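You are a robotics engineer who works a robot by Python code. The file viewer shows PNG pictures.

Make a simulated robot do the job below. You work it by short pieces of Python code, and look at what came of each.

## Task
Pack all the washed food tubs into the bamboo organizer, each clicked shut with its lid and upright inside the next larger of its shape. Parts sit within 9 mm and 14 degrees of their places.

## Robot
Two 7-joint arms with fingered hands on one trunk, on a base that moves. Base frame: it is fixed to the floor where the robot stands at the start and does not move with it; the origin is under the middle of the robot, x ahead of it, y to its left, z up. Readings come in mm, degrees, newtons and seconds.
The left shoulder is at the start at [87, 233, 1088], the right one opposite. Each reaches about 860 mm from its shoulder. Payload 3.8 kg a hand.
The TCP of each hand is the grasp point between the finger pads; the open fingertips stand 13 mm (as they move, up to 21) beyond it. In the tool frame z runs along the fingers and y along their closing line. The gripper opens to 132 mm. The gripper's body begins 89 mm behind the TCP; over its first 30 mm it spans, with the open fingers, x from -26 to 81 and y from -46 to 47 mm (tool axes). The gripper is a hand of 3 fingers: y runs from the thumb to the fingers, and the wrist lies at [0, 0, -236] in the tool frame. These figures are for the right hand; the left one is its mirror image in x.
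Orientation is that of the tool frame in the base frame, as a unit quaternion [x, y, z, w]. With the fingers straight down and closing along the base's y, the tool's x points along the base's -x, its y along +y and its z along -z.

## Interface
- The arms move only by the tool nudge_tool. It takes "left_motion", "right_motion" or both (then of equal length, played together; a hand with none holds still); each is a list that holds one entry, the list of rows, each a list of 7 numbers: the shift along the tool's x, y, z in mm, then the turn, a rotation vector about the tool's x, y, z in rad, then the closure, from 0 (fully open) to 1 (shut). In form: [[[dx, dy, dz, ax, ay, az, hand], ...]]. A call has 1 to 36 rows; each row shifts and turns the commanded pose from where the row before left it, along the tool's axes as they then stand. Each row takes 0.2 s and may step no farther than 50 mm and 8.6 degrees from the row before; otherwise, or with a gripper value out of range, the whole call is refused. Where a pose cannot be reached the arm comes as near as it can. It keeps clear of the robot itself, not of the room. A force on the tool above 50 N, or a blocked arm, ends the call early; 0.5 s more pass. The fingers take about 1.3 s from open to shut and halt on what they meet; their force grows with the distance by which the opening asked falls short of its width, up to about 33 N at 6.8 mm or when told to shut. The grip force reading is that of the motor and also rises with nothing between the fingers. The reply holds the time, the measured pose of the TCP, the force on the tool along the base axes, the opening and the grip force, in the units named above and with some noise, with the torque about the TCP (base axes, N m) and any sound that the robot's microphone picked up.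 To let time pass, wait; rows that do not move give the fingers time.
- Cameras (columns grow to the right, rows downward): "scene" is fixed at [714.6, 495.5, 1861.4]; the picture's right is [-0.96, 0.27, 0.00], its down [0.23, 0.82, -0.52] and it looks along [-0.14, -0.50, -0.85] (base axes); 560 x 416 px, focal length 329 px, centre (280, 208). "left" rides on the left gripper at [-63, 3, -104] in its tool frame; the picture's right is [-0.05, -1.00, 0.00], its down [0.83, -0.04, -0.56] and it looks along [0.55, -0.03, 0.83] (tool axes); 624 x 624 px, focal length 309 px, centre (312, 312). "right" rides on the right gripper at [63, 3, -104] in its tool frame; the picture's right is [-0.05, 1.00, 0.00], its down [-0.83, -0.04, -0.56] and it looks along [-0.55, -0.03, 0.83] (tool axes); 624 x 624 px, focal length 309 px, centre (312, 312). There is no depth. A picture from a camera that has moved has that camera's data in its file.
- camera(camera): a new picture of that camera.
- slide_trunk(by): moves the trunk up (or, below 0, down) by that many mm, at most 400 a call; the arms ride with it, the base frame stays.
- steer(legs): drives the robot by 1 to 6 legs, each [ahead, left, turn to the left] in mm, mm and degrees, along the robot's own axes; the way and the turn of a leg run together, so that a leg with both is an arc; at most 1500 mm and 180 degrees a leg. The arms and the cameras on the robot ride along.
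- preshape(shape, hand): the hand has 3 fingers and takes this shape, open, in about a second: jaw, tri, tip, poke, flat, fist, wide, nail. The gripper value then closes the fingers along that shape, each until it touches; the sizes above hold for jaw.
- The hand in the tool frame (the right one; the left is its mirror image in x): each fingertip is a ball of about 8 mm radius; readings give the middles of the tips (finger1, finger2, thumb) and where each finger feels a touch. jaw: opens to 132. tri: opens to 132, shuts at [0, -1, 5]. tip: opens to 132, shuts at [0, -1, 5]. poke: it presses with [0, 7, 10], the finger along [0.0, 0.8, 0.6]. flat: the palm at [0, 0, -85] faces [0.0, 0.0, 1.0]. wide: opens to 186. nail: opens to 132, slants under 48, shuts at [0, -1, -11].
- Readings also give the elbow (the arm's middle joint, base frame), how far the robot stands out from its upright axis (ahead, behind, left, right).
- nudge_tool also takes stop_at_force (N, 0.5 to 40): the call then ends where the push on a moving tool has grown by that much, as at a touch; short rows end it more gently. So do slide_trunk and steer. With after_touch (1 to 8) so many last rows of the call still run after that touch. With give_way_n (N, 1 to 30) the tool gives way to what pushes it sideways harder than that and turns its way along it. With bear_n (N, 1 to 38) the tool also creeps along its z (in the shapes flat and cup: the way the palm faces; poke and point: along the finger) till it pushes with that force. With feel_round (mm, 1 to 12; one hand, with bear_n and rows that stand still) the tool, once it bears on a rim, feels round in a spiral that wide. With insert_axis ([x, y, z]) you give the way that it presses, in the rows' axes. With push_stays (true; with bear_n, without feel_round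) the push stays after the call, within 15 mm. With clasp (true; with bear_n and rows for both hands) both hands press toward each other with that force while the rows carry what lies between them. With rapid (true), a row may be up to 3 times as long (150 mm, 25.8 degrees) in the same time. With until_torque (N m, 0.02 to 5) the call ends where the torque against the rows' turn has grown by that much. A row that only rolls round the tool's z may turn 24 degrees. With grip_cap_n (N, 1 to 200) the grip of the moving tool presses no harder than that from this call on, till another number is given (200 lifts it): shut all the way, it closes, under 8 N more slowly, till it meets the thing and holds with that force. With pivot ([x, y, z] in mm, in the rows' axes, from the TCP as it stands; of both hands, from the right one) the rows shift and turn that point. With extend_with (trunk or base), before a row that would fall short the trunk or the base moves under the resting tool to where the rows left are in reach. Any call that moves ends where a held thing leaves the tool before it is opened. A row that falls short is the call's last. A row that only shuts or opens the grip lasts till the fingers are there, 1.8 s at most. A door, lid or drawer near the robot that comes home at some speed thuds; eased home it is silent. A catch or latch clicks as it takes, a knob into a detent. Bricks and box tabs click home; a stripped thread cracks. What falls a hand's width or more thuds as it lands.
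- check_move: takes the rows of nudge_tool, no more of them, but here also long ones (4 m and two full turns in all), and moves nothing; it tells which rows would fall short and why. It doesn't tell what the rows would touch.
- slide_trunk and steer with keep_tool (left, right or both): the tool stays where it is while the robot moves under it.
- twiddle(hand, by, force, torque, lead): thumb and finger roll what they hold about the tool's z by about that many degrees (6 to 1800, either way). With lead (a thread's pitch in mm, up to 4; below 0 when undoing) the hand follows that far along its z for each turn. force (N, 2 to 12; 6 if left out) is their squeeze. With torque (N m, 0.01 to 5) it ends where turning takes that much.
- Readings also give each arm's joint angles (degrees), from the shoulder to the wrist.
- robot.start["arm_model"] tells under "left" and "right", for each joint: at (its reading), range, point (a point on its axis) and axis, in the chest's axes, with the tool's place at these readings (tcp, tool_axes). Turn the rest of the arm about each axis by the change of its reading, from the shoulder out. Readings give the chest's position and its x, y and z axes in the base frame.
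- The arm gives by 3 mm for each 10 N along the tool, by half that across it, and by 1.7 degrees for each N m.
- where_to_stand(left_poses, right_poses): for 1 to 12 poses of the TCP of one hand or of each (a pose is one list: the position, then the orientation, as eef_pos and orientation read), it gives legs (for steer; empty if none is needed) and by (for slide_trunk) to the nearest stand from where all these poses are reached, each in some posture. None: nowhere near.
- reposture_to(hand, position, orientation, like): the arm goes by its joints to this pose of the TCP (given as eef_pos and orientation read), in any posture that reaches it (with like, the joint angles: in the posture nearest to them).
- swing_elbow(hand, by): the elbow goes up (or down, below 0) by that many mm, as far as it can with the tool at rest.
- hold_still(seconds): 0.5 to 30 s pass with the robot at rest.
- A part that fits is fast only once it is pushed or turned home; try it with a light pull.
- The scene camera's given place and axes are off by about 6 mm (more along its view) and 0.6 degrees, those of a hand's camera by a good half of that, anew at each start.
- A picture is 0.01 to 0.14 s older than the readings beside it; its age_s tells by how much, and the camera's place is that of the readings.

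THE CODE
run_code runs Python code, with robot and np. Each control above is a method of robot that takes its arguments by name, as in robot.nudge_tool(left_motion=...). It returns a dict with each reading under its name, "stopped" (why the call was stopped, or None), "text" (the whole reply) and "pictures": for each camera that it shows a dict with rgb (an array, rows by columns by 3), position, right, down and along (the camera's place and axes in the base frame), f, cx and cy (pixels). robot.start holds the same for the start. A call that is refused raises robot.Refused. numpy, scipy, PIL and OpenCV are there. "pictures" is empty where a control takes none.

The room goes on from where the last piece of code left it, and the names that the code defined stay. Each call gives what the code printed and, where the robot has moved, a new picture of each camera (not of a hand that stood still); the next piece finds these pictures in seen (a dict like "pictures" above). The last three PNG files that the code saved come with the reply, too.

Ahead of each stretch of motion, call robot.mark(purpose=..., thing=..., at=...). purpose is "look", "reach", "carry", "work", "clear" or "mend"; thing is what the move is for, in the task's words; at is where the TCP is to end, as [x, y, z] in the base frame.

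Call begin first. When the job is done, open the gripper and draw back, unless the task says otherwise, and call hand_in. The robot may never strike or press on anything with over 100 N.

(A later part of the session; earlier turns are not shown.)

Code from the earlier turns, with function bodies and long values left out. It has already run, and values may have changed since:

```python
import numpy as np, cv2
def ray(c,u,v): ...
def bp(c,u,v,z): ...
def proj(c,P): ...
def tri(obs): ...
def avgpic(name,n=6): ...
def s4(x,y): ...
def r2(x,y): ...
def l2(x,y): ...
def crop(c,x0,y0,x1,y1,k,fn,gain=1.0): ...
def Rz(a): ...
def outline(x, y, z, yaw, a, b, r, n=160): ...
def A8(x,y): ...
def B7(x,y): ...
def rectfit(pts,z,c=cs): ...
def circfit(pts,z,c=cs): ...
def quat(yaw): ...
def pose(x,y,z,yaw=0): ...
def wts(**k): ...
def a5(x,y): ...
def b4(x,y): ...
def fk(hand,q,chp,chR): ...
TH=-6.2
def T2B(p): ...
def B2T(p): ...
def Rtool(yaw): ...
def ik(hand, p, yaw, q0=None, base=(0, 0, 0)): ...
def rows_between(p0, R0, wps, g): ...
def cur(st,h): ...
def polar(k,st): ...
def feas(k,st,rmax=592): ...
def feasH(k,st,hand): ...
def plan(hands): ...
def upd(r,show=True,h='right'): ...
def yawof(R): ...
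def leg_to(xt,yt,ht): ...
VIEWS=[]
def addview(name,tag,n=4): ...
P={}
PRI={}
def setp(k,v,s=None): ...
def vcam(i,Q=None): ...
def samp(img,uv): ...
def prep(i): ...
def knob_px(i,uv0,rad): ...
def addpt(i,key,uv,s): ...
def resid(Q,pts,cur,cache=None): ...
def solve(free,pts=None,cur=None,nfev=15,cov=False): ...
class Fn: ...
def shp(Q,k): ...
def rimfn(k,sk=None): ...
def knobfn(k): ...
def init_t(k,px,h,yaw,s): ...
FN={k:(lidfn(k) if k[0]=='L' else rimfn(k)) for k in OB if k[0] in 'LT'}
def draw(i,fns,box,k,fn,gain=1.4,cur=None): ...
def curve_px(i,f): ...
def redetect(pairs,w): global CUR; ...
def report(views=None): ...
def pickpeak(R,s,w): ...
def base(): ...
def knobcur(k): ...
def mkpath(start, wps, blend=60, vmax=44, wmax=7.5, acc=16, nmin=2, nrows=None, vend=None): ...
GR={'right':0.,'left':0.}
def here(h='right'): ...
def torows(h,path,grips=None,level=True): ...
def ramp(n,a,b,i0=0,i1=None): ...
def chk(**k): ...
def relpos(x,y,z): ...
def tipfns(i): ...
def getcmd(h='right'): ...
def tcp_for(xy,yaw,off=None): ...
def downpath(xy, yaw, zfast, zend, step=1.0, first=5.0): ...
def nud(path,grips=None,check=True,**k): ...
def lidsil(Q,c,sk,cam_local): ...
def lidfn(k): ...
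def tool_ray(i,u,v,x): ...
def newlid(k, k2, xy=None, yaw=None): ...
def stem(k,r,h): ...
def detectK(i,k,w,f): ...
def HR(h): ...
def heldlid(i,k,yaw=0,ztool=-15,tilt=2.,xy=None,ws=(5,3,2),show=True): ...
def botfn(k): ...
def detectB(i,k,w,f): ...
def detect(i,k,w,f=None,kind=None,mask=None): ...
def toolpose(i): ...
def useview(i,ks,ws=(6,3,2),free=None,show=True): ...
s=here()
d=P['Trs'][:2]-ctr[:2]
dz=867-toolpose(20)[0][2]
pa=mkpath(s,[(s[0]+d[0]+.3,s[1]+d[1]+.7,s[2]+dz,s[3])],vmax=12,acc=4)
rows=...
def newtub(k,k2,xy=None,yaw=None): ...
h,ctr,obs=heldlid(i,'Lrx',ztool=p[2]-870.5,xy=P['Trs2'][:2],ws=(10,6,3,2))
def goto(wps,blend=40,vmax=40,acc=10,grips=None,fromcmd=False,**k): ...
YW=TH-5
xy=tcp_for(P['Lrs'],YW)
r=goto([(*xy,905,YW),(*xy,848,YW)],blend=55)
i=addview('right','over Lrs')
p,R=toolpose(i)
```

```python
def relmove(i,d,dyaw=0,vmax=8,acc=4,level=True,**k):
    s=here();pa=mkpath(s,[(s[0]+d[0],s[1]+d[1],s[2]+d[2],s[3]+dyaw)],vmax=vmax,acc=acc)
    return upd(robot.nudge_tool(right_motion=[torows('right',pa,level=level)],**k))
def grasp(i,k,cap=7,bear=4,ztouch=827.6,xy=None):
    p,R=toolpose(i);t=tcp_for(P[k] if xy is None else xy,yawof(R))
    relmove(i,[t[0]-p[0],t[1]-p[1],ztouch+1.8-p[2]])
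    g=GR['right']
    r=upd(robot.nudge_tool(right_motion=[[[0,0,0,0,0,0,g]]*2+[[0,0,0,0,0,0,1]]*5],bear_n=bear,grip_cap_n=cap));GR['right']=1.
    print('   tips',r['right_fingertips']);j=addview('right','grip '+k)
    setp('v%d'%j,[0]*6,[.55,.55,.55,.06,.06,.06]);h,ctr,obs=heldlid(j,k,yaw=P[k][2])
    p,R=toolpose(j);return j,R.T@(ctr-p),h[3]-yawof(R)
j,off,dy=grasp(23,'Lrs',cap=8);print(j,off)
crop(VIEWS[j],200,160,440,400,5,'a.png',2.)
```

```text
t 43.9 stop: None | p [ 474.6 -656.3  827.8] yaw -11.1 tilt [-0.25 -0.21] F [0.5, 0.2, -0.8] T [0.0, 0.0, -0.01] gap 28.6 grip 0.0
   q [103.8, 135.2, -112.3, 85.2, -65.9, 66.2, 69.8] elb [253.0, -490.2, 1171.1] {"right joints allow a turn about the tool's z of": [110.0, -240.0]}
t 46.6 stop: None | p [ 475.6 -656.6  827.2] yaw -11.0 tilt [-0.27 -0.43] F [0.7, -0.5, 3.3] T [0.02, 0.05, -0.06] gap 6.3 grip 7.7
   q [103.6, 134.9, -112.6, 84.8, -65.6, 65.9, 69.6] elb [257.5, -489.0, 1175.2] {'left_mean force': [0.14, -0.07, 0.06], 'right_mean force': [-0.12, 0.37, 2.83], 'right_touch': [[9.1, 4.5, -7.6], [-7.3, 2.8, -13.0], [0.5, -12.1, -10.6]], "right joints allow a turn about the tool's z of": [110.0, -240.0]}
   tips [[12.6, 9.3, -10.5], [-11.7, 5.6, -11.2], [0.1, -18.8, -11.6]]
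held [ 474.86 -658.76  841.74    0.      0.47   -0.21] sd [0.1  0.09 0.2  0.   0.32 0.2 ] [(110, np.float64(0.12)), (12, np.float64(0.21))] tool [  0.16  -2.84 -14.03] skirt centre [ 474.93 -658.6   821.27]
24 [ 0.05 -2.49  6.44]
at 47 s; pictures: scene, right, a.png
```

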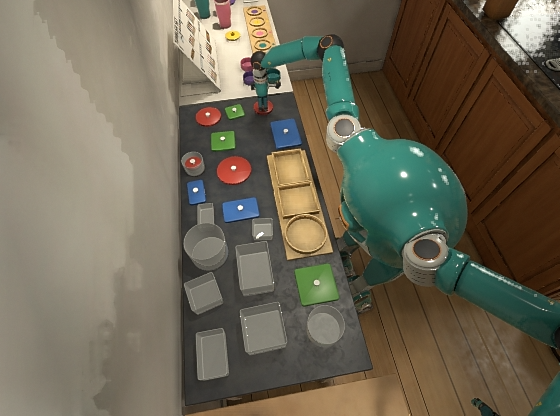

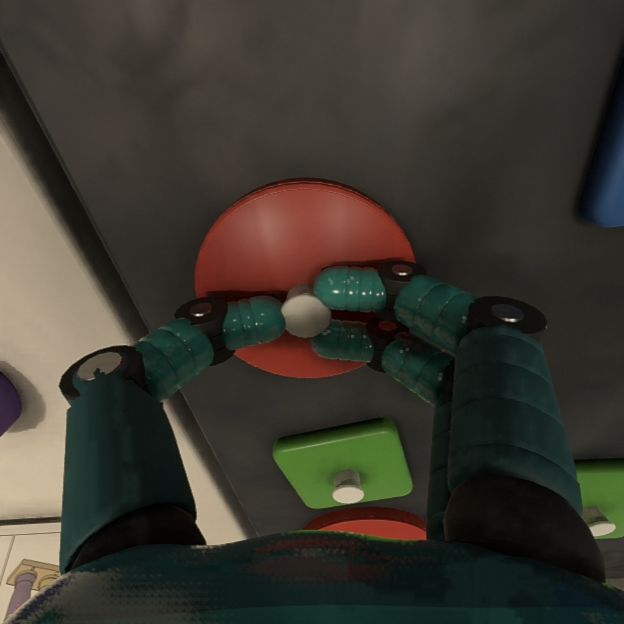

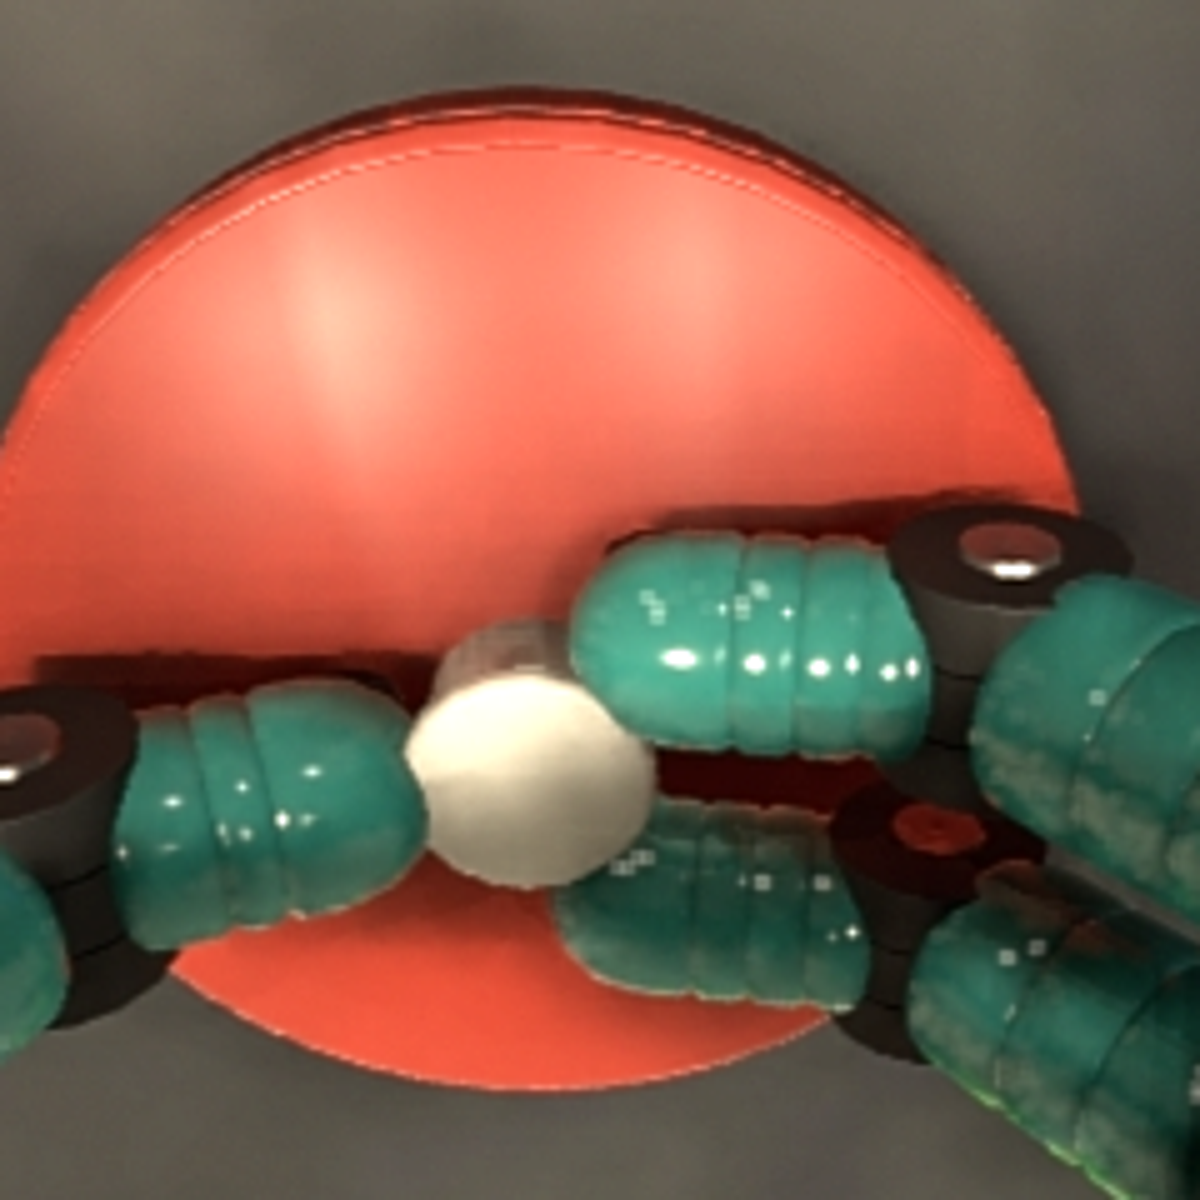

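```python
YW=TH;xy=tcp_for(P['Trs2'],YW,off)
robot.mark(purpose='carry',thing='lid of the second round tub',at=[*map(float,xy),877])
s=here();r=goto([(s[0],s[1],908,s[3]),(*xy,908,YW),(*xy,893,YW)],blend=[60,12],vmax=38,acc=6,fromcmd=True)
i=addview('right','lid over Trs');print(i)
useview(i,['Brs2','Lbs','Kbs','Lrl','Lqm'],ws=(4,2),free=['v%d'%i]);h,ctr,obs=heldlid(i,'Lrs');print(ctr-P['Trs2'][[0,1,3]])
draw(i,[FN['hl'],FN['hk'],FN['Brs2'],FN['Lbs']],(170,130,624,400),4,'a.png',1.6)
```

```text
cmd dz 1.5777917571763282
t 50.9 stop: None | p [ 828.5 -397.4  894.2] yaw -6.3 tilt [0.02 0.34] F [0.2, 1.0, 0.7] T [-0.01, 0.01, 0.02] gap 5.4 grip 8.1
   q [107.4, 83.0, -79.2, 63.7, -78.7, 89.5, 106.3] elb [531.3, -422.2, 1128.2] {'right_touch': [[8.0, 4.1, -8.7], [-7.7, 3.1, -12.1], [0.0, -12.3, -11.2]], "right joints allow a turn about the tool's z of": [60.0, -280.0]}
   rows 20 aim [ 827.44 -395.27  894.58   -6.2 ] tips [[12.4, 8.7, -9.8], [-11.7, 5.6, -11.2], [-0.4, -17.7, -11.9]]
25
25 Brs2 n39 0.28; 25 Lbs n105 0.11; 25 Kbs n48 0.08; 25 Lrl n28 0.18; 25 Lqm n38 0.36; 
v [ 0.59 -0.34 -0.27  0.01 -0.04  0.12]
held [ 827.4  -397.83  908.      0.      0.07   -0.74] sd [0.11 0.08 0.18 0.   0.33 0.21] [(107, np.float64(0.15)), (21, np.float64(0.15))] tool [ -0.01  -2.26 -13.56] skirt centre [ 827.67 -397.8   887.53]
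[ 0.55 -0.05 12.  ]
at 51 s; pictures: scene, right, a.png
```

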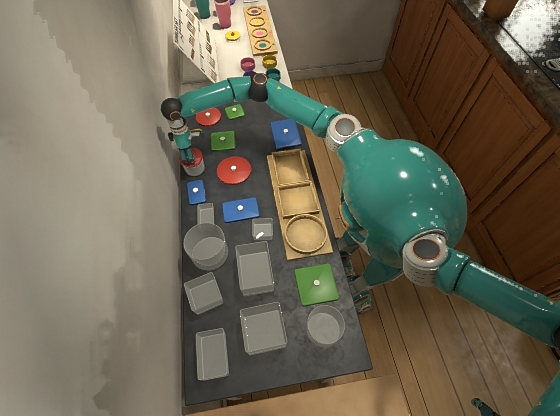

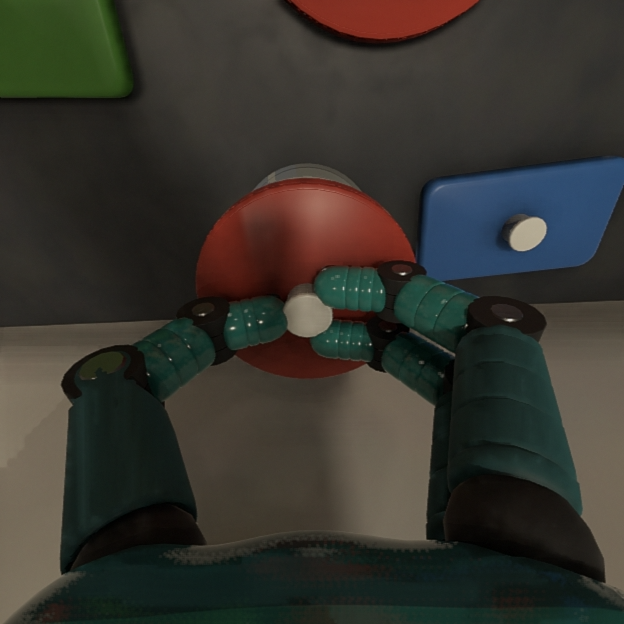

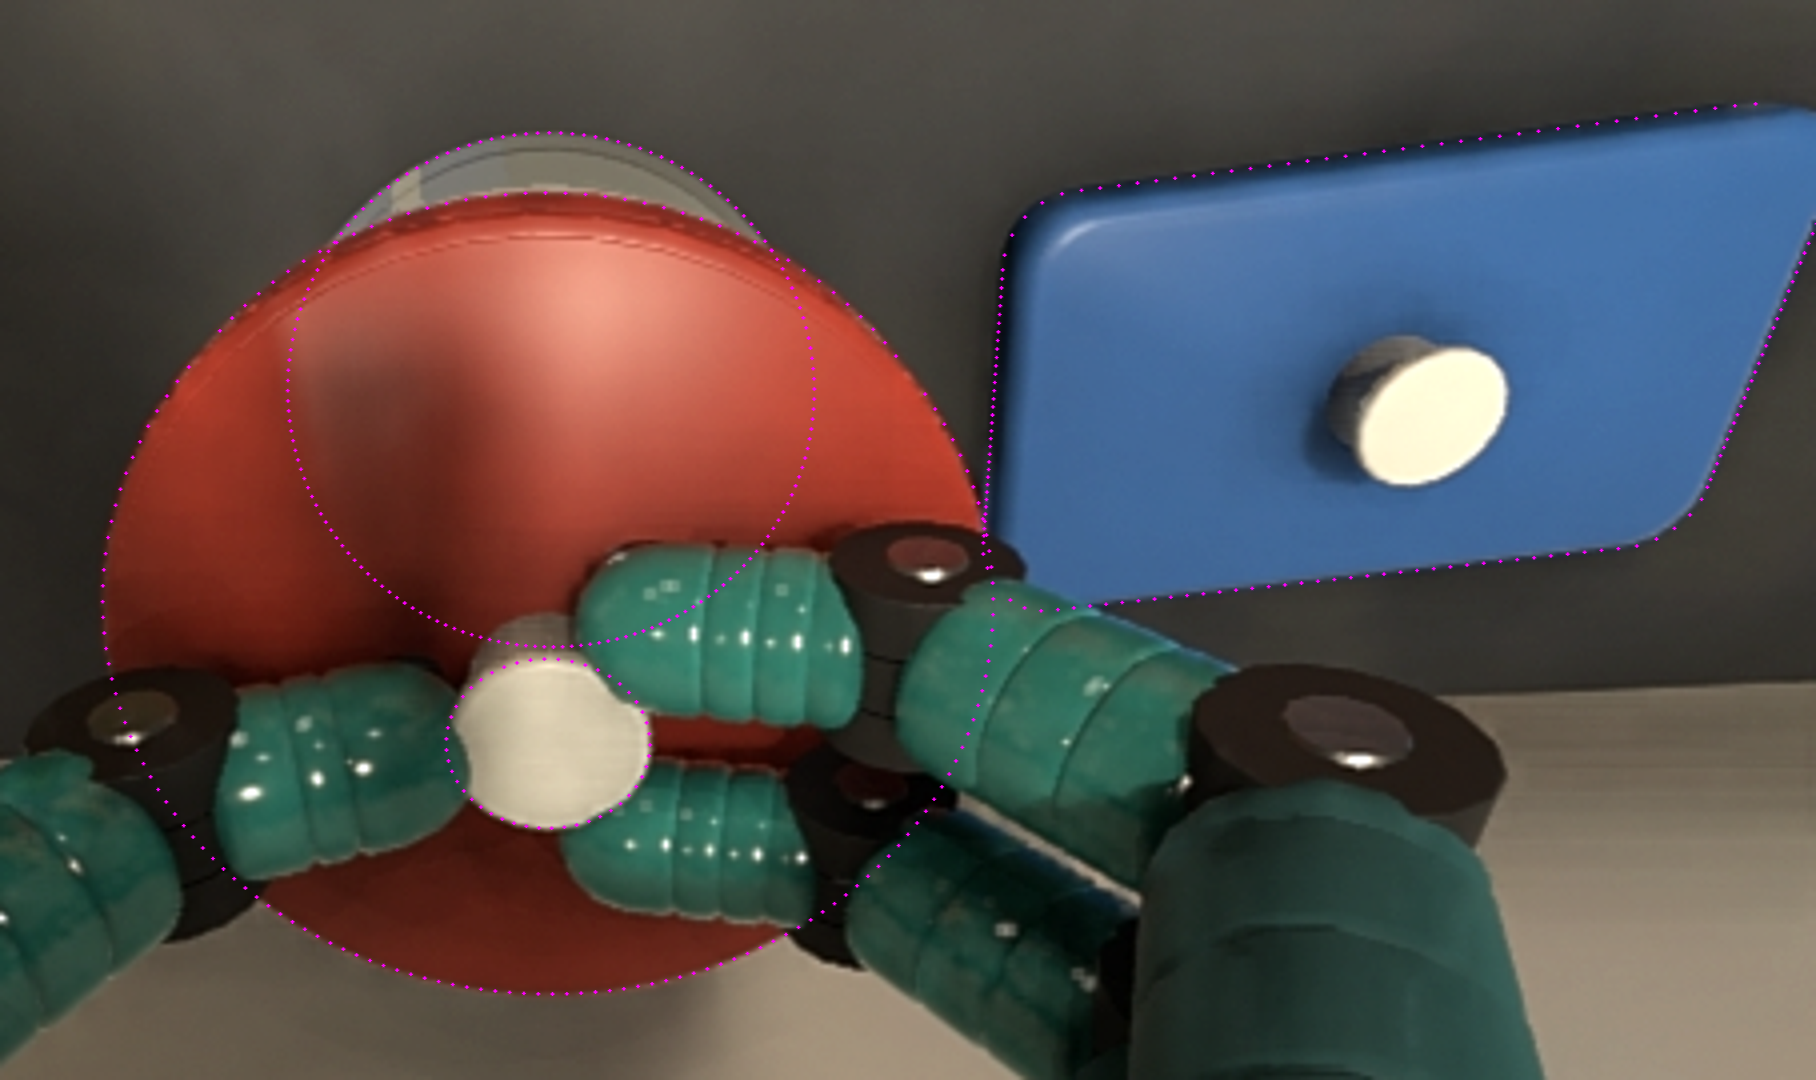

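```python
def seat(i,ctr,tub,dyaw=0,force=15,depth=3.2,mark=None):
    d=P[tub][[0,1,3]]-ctr;d[2]-=depth
    s=here();n=max(4,int(np.ceil(-d[2]/4.5)));u=np.sin(np.linspace(0,np.pi/2,n+1)[1:])**1.3;w=np.clip((np.arange(n)+1)/2,0,1)
    pa=np.c_[s[0]+w*d[0],s[1]+w*d[1],s[2]+u*d[2],s[3]+w*dyaw]
    r=upd(robot.nudge_tool(right_motion=[torows('right',pa,level=False)]))
    if r['right_contact_force'][2]>2.5: print('EARLY CONTACT');return r
    robot.mark(purpose='work',thing=mark,at=[float(x) for x in pa[-1][:3]-[0,0,2.5]])
    r=upd(robot.nudge_tool(right_motion=[[[0,0,0,0,0,0,1]]*5],bear_n=force));print('   tips',r['right_fingertips']);return r
r=seat(25,ctr,'Trs2',mark='lid of the second round tub')
i=addview('right','pressed Trs');print(i)
useview(i,['Brs2','Lbs','Kbs','Lrl','Lqm'],ws=(4,2),free=['v%d'%i]);h,ctr,obs=heldlid(i,'Lrs');print(ctr-P['Trs2'][[0,1,3]])
draw(i,[FN['hl'],FN['hk'],FN['Brs2'],FN['Lbs']],(170,130,624,400),4,'a.png',1.6)
```

```text
t 52.0 stop: None | p [ 828.2 -396.5  880. ] yaw -6.3 tilt [0.02 0.34] F [0.4, -0.1, 0.0] T [-0.01, -0.01, 0.0] gap 5.3 grip 8.1
   q [105.7, 82.8, -79.3, 64.2, -78.6, 87.7, 106.5] elb [531.2, -423.2, 1120.0] {'right_touch': [[7.8, 4.5, -8.9], [-6.6, 3.3, -11.6], [-0.4, -12.6, -10.7]], "right joints allow a turn about the tool's z of": [60.0, -280.0]}
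t 53.2 stop: None | p [ 827.9 -394.4  876.1] yaw -6.4 tilt [0.25 0.44] F [-0.9, -1.8, 15.8] T [0.01, 0.13, -0.01] gap 6.8 grip 7.8
   q [105.1, 82.8, -79.2, 64.4, -78.6, 87.0, 106.6] elb [526.7, -421.5, 1122.2] {'left_mean force': [-0.16, -0.06, 0.17], 'right_mean force': [-0.4, -0.81, 10.34], 'right_touch': [[9.3, 4.9, -6.4], [-9.1, 4.0, -9.2], [0.5, -14.0, -8.7]], "right joints allow a turn about the tool's z of": [60.0, -280.0], 'heard': 'snap'}
   tips [[12.0, 8.0, -10.7], [-11.7, 5.6, -11.2], [-0.1, -18.1, -13.2]]
26
26 Brs2 n29 0.80; 26 Lbs n56 0.16; 26 Kbs n48 0.13; 26 Lrl n25 0.23; 26 Lqm n31 0.13; 
v [-0.19 -0.69 -0.64  0.02 -0.05  0.09]
held [ 827.37 -397.8   890.89    0.      0.29    0.54] sd [0.1  0.08 0.17 0.   0.32 0.2 ] [(108, np.float64(0.13)), (19, np.float64(0.11))] tool [ -0.14  -2.85 -14.42] skirt centre [ 827.18 -397.69  870.42]
[ 0.06  0.06 -5.11]
at 53 s; pictures: scene, right, a.png
```

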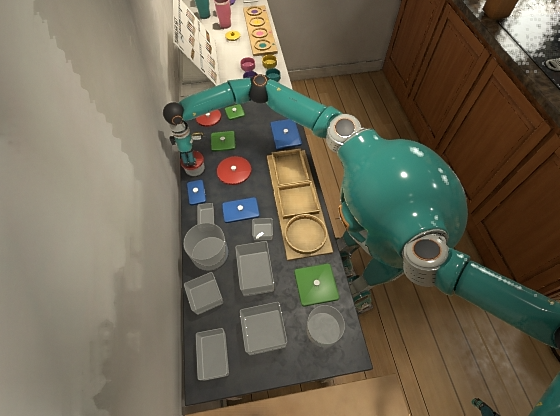

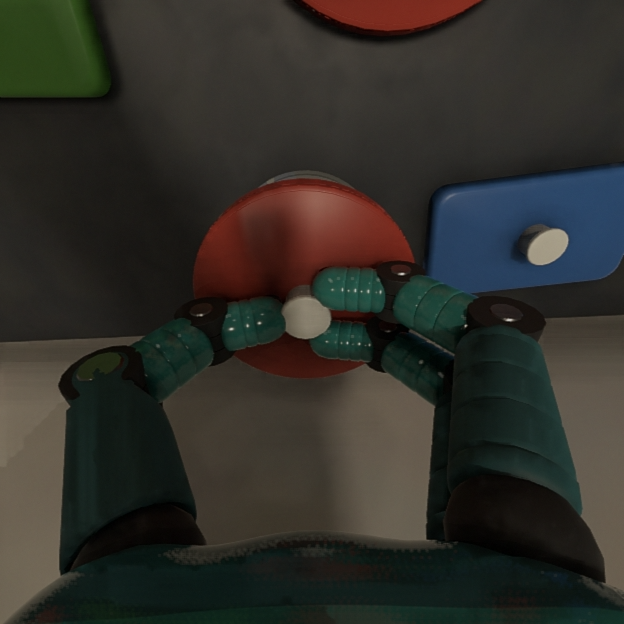

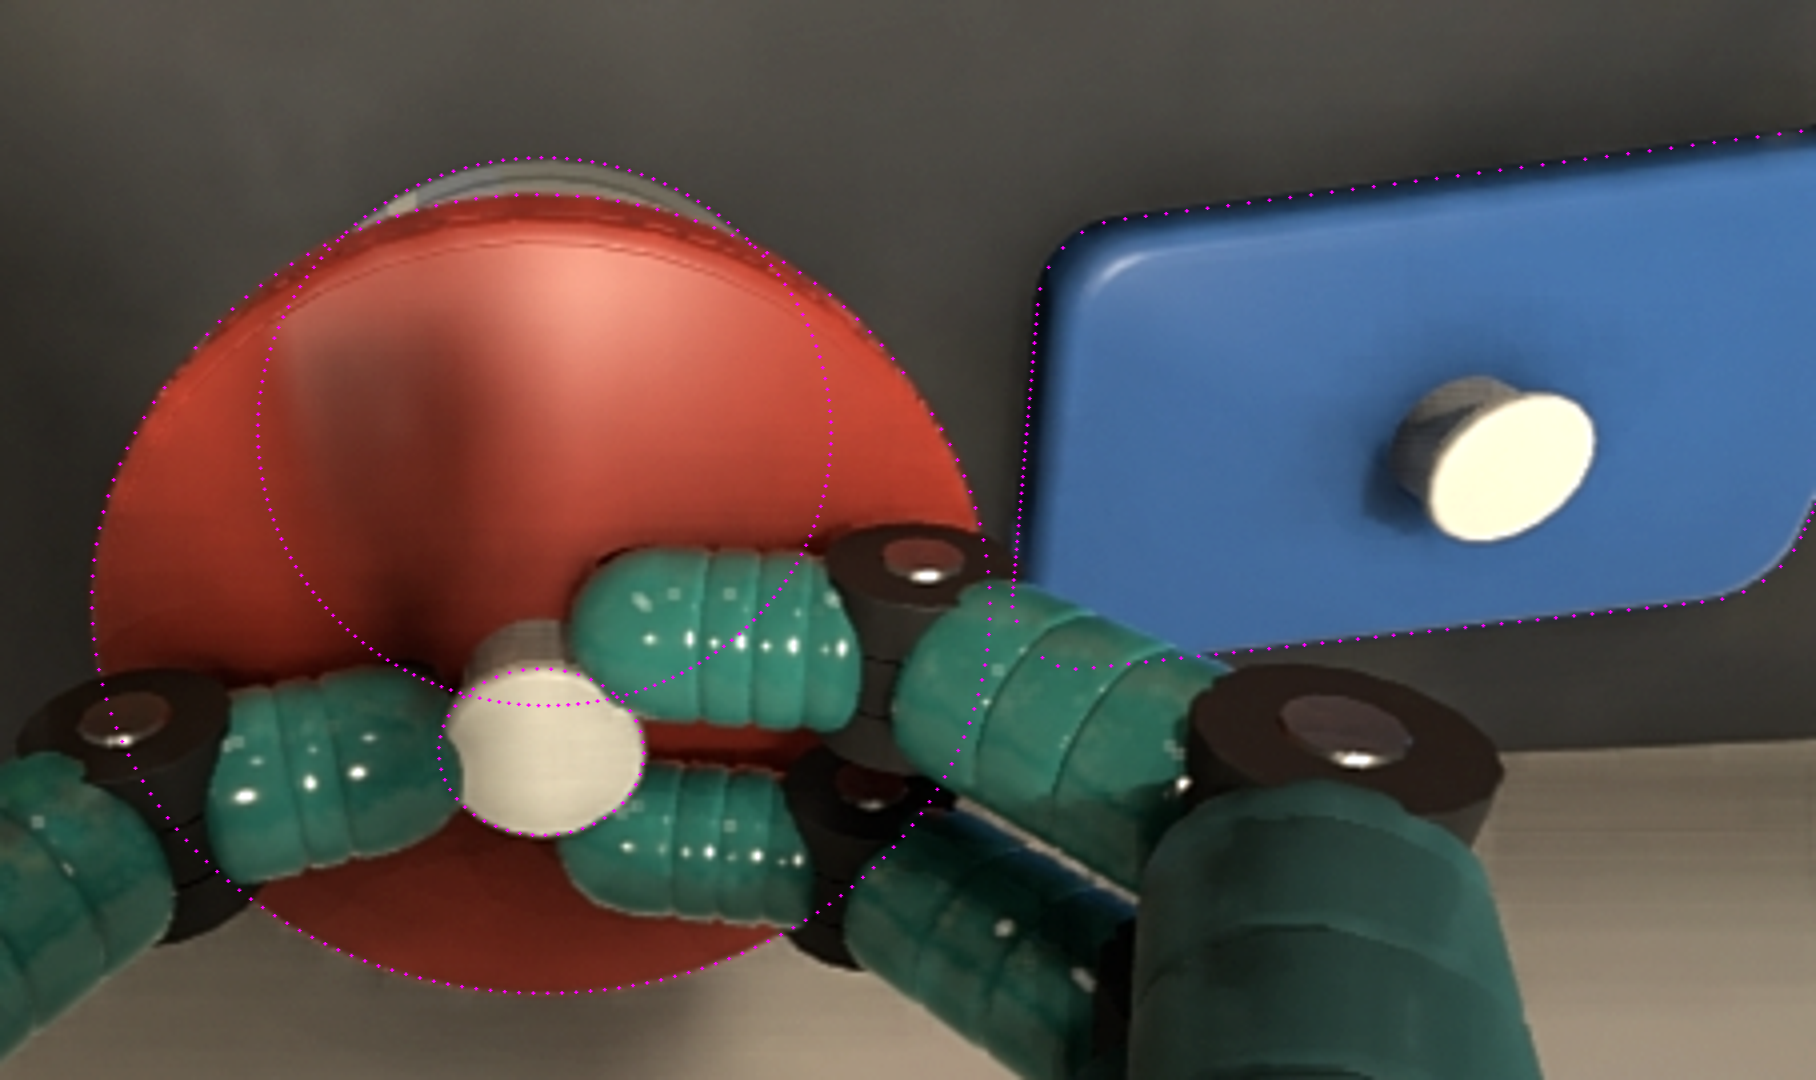

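```python
robot.mark(purpose='carry',thing='second round tub',at=[543,331,880])
r=upd(robot.nudge_tool(right_motion=[[[0,0,-d,0,0,0,1] for d in (3,4,5,5,3)]+[[0,0,0,0,0,0,1]]*2]));print(r['right_fingertips'])
i=addview('right','lift Trs');print(i)
useview(i,['Lbs','Kbs','Lrl','Lqm'],ws=(4,2),free=['v%d'%i]);h,ctr,obs=heldlid(i,'Lrs')
draw(i,[FN['hl'],FN['hk']],(170,130,470,400),5,'a.png',1.6)
print(B2T(P['Trm'][:3]),polar(B2T(P['Trm'][:3]),(*B2T(base())[:2],base()[2]-TH)))
```

```text
t 54.7 stop: None | p [ 827.7 -397.   888.2] yaw -6.4 tilt [-0.09  0.46] F [0.3, 0.3, -0.4] T [-0.01, 0.03, 0.02] gap 5.5 grip 7.7
   q [106.3, 82.9, -78.7, 63.9, -78.9, 88.8, 106.4] elb [528.9, -420.3, 1126.5] {'left_mean force': [-0.14, 0.06, 0.48], 'right_mean force': [0.25, 0.31, -0.61], 'right_touch': [[7.3, 4.4, -8.6], [-7.2, 3.4, -12.4], [0.8, -12.2, -10.5]], "right joints allow a turn about the tool's z of": [60.0, -280.0]}
[[12.0, 7.6, -9.8], [-11.7, 5.6, -11.2], [0.3, -17.8, -11.4]]
27
27 Lbs n93 0.20; 27 Kbs n48 0.13; 27 Lrl n27 1.84; 27 Lqm n11 0.12; 
v [-0.25 -0.61 -0.99  0.02  0.05 -0.07]
held [ 828.23 -398.15  901.26    0.     -0.47   -0.4 ] sd [0.11 0.09 0.17 0.   0.34 0.22] [(109, np.float64(0.14)), (20, np.float64(0.17))] tool [ -0.27  -2.26 -13.72] skirt centre [ 828.38 -398.32  880.79]
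[504.   387.93   0.  ] (np.float64(571.5912632669756), np.float64(60.16526315530245))
at 55 s; pictures: scene, right, a.png
```

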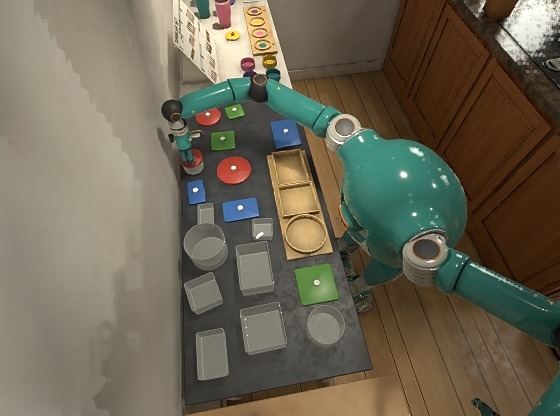

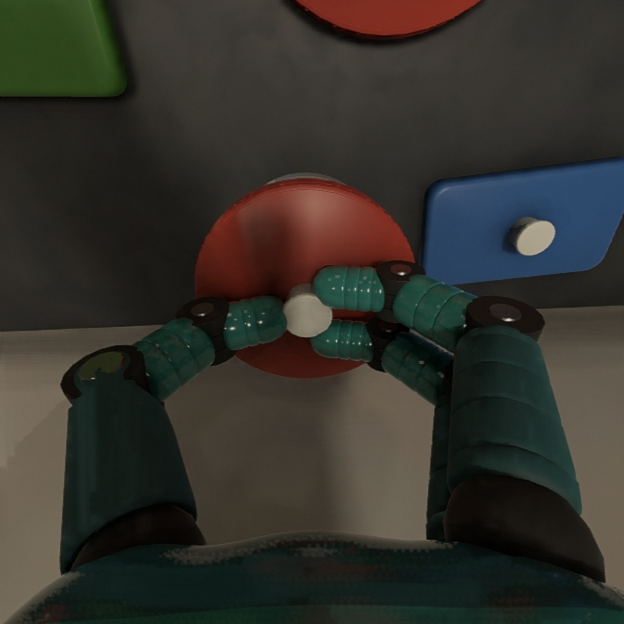

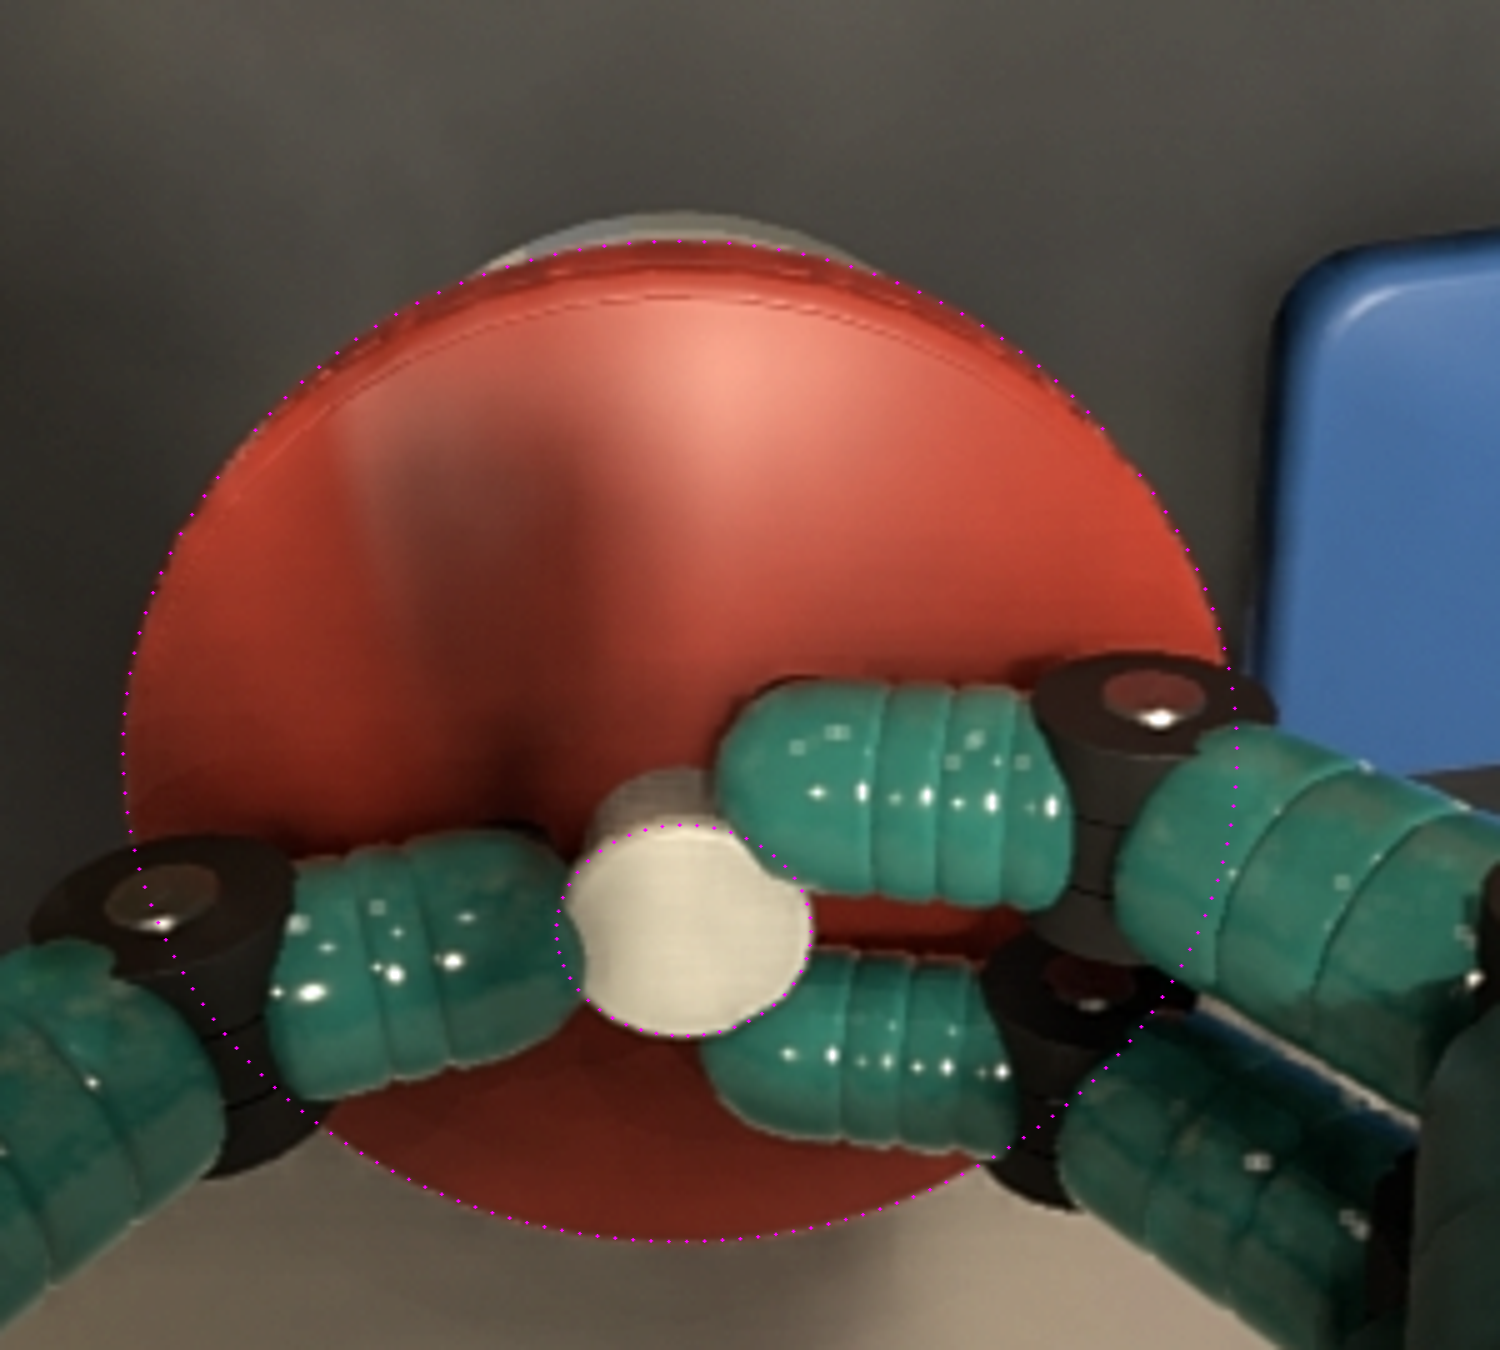

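```python
p,R=toolpose(27);off=R.T@(ctr-p);YW=55.;xy=tcp_for(P['Trm'],YW,off);print(P['Trm'])
s=here();v1=T2B((770,-220));v2=T2B((575,60))
r=goto([(v1[0],v1[1],945,5),(v2[0],v2[1],975,35),(*xy,975,YW),(*xy,964,YW)],blend=[100,150,10],vmax=36,acc=6)
i=addview('right','Trs over Trm');print(i);il=addview('left','Trs over Trm')
useview(i,['Trm','Brm','Tql','Bql','Lql'],ws=(6,3,2),free=['v%d'%i,'Trm']);h,ctr,obs=heldlid(i,'Lrs');print(ctr-P['Trm'][[0,1,3]],P['Trm'])
draw(i,[FN['hl'],FN['hk'],FN['Trm'],FN['Brm'],FN['Tql'],FN['Lql']],(0,0,624,560),2,'a.png',1.6)
crop(VIEWS[il],180,340,440,580,5,'b.png',1.5)
```

```text
[542.95 331.23   0.   898.78]
t 60.9 stop: None | p [541.5 333.5 962.1] yaw 55.0 tilt [-0.15  0.05] F [-0.2, 0.0, -0.5] T [-0.01, -0.01, -0.01] gap 5.5 grip 8.2
   q [141.2, -2.3, -73.6, 56.9, -73.3, 93.2, 129.9] elb [538.4, 35.9, 1173.4] {'right_touch': [[7.4, 4.0, -7.7], [-7.7, 2.9, -12.4], [-0.1, -12.1, -9.9]], "right joints allow a turn about the tool's z of": [40.0, -300.0]}
   rows 29 aim [540.56 332.31 964.    55.  ] tips [[12.0, 8.1, -10.5], [-11.7, 5.6, -11.2], [0.3, -17.8, -11.4]]
28
28 Trm n71 0.21; 28 Brm n19 0.50; 28 Tql n60 0.24; 28 Bql n30 0.24; 28 Lql n70 0.31; 
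v [ 1.46 -0.69 -0.38  0.05 -0.   -0.03]
held [542.49 332.76 974.5    0.    -0.26   0.13] sd [0.13 0.11 0.17 0.   0.28 0.35] [(109, np.float64(0.17)), (16, np.float64(0.06))] tool [ -0.98  -2.8  -13.43] skirt centre [542.44 332.67 954.02]
[-0.58  1.56 55.16] [543.02 331.11   0.   898.87]
at 61 s; pictures: scene, right, a.png, b.png
```

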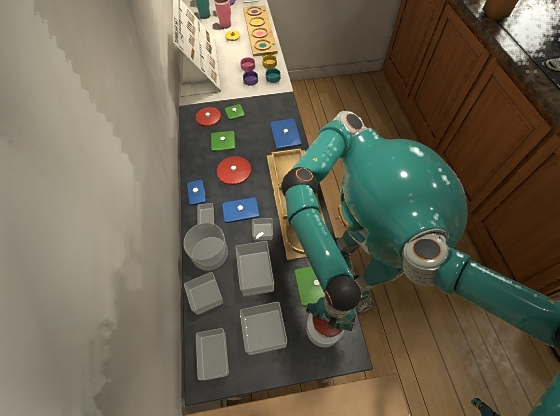

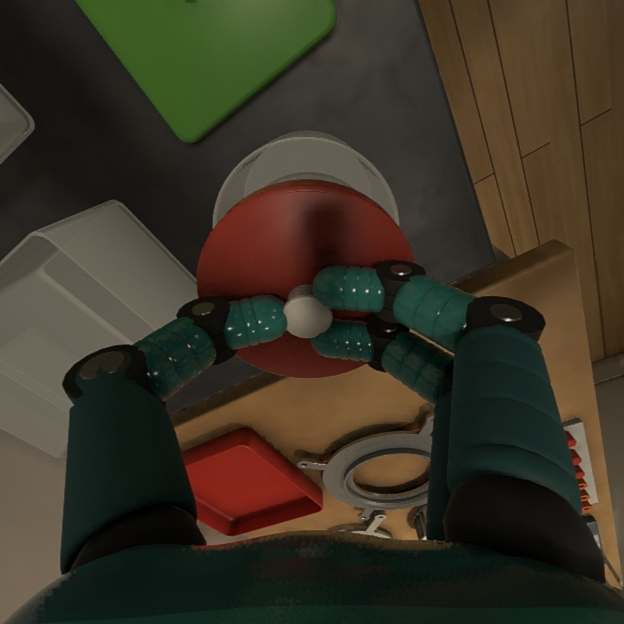

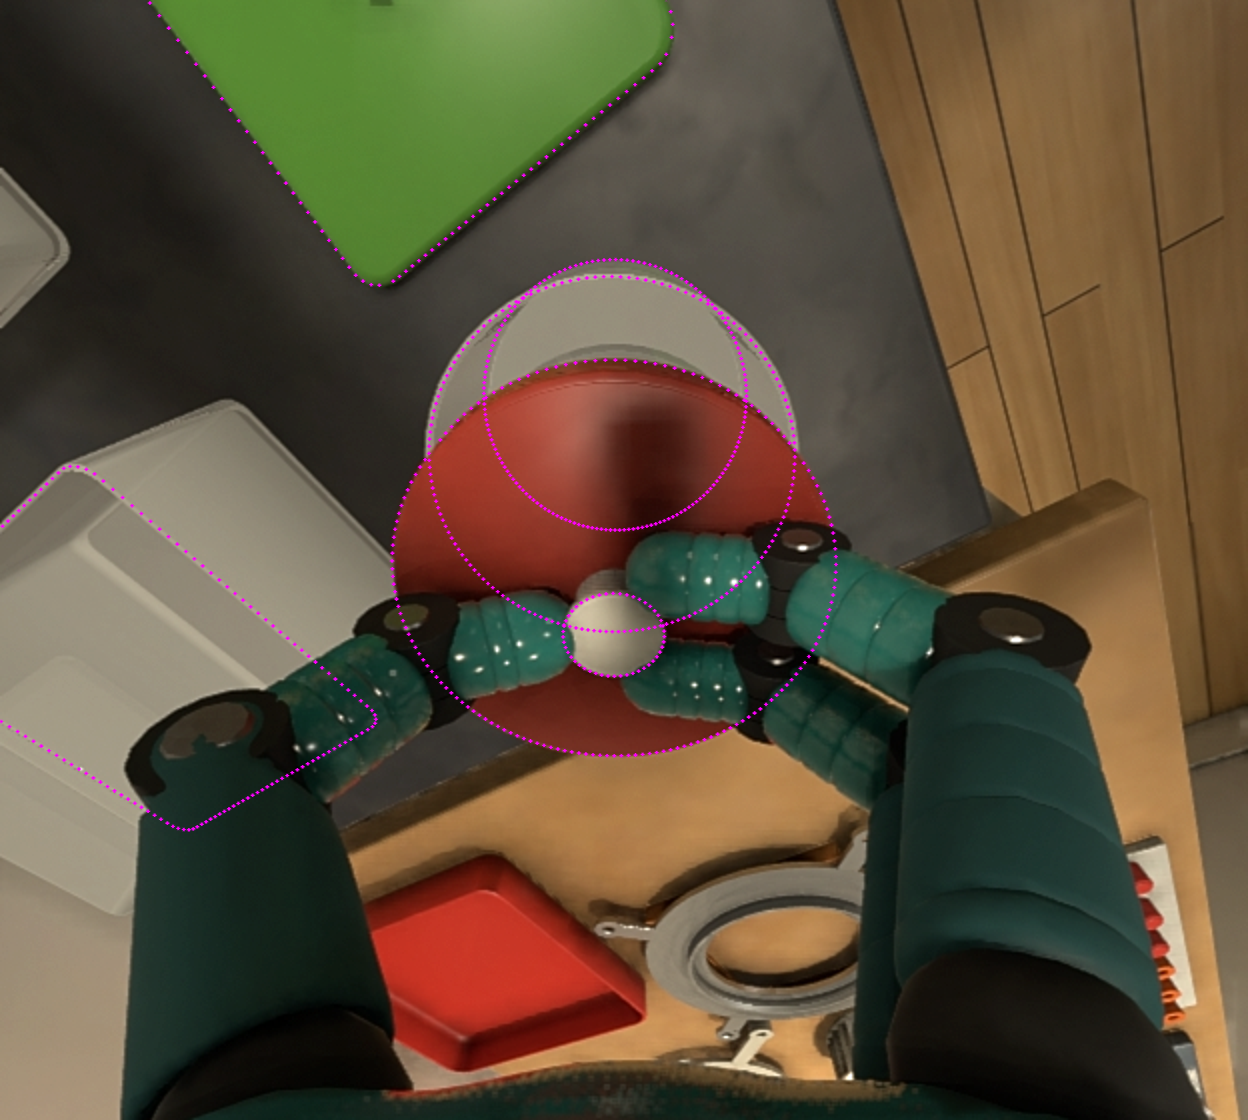

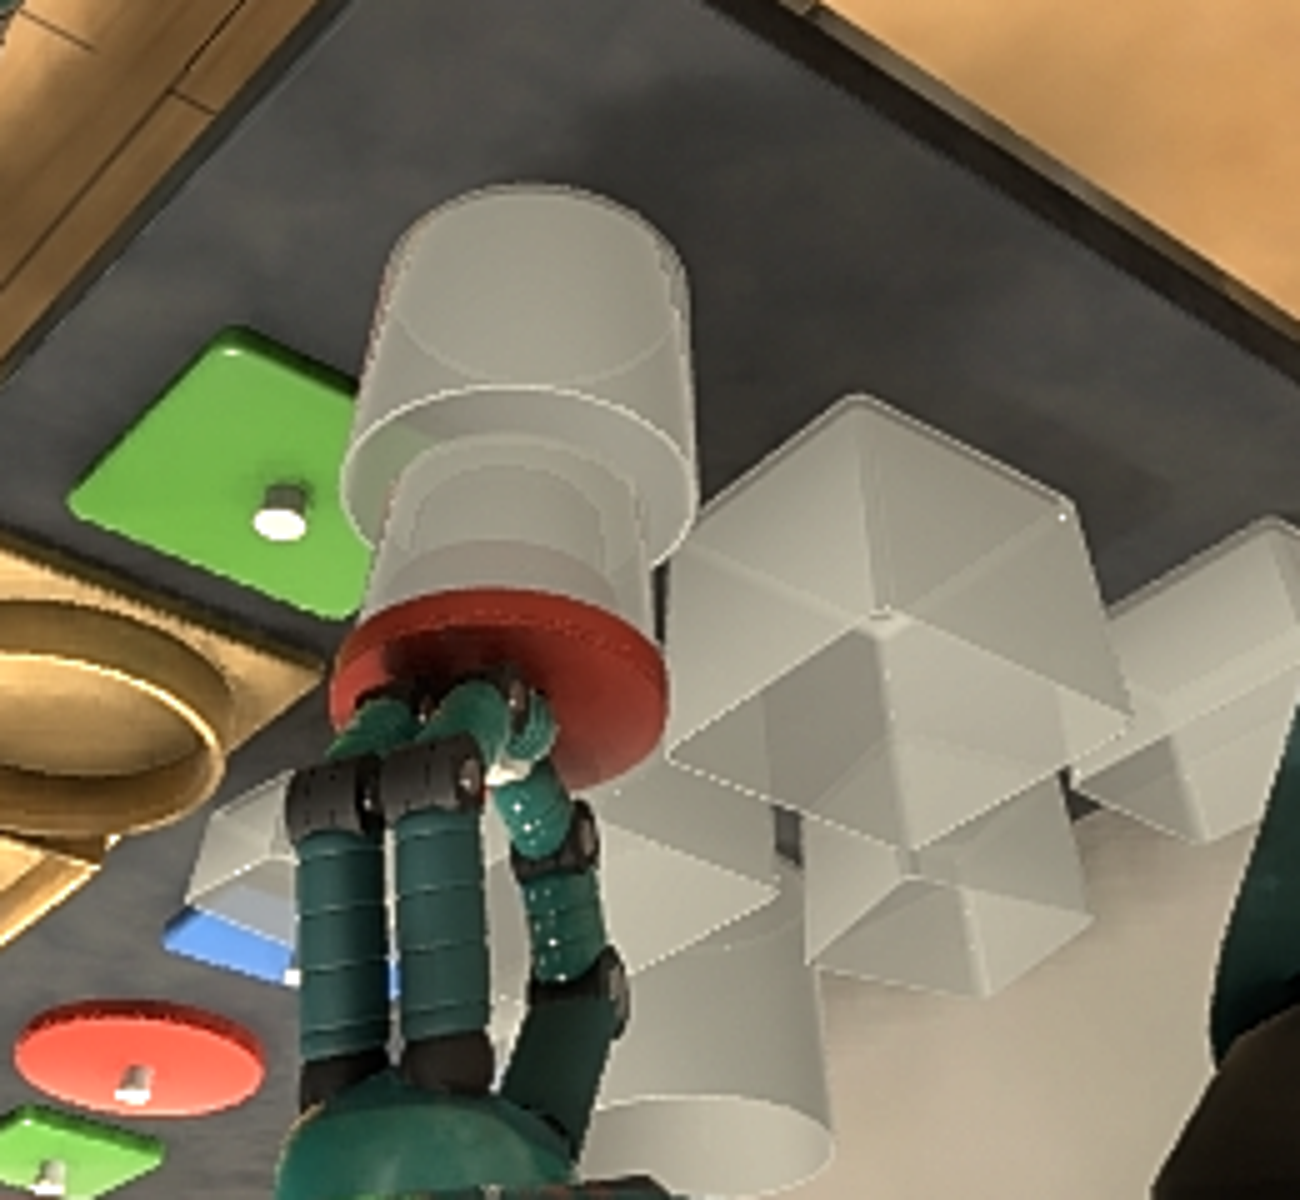

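```python
d=P['Trm'][:2]-ctr[:2]
def lower(d,dz,dyaw=0,vmax=20):
    s=here();pa=mkpath(s,[(s[0],s[1],s[2]+dz,s[3])],vmax=vmax,acc=4);n=len(pa);w=np.clip((np.arange(n)+1)/3,0,1)
    pa[:,0]+=w*d[0];pa[:,1]+=w*d[1];pa[:,3]+=w*dyaw
    r=upd(robot.nudge_tool(right_motion=[torows('right',pa,level=False)]));print('   rows',n,'aim',pa[-1]);return r
r=lower(d,872.2-ctr[2]+.5)
i=addview('right','Trs in Trm');print(i)
useview(i,['Trm','Tql','Bql','Lql'],ws=(4,2),free=['v%d'%i]);h,ctr,obs=heldlid(i,'Lrs');print(ctr-P['Trm'][[0,1,3]])
draw(i,[FN['hl'],FN['hk'],FN['Trm']],(150,130,480,420),4,'a.png',1.8)
```

```text
t 63.0 stop: None | p [542.3 330.9 881.1] yaw 55.0 tilt [-0.05  0.1 ] F [-0.7, 0.2, 1.2] T [-0.04, 0.0, -0.04] gap 5.6 grip 7.9
   q [133.8, -3.2, -79.3, 62.0, -77.7, 85.9, 132.7] elb [554.4, 33.6, 1131.7] {'right_touch': [[6.8, 3.1, -8.0], [-8.5, 2.5, -12.3], [1.2, -12.2, -8.5]], "right joints allow a turn about the tool's z of": [40.0, -300.0]}
   rows 9 aim [542.08 331.94 880.78  55.03]
30
30 Trm n122 0.16; 30 Tql n22 0.11; 30 Bql n28 0.99; 30 Lql n56 0.14; 
v [ 0.96 -1.19 -1.08  0.03  0.01 -0.05]
held [542.58 331.06 893.41   0.    -0.32   0.68] sd [0.14 0.12 0.18 0.   0.3  0.35] [(110, np.float64(0.2)), (17, np.float64(0.09))] tool [ -1.05  -2.53 -12.98] skirt centre [542.34 330.94 872.94]
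[ -0.68  -0.16 -25.93]
at 63 s; pictures: scene, right, a.png
```

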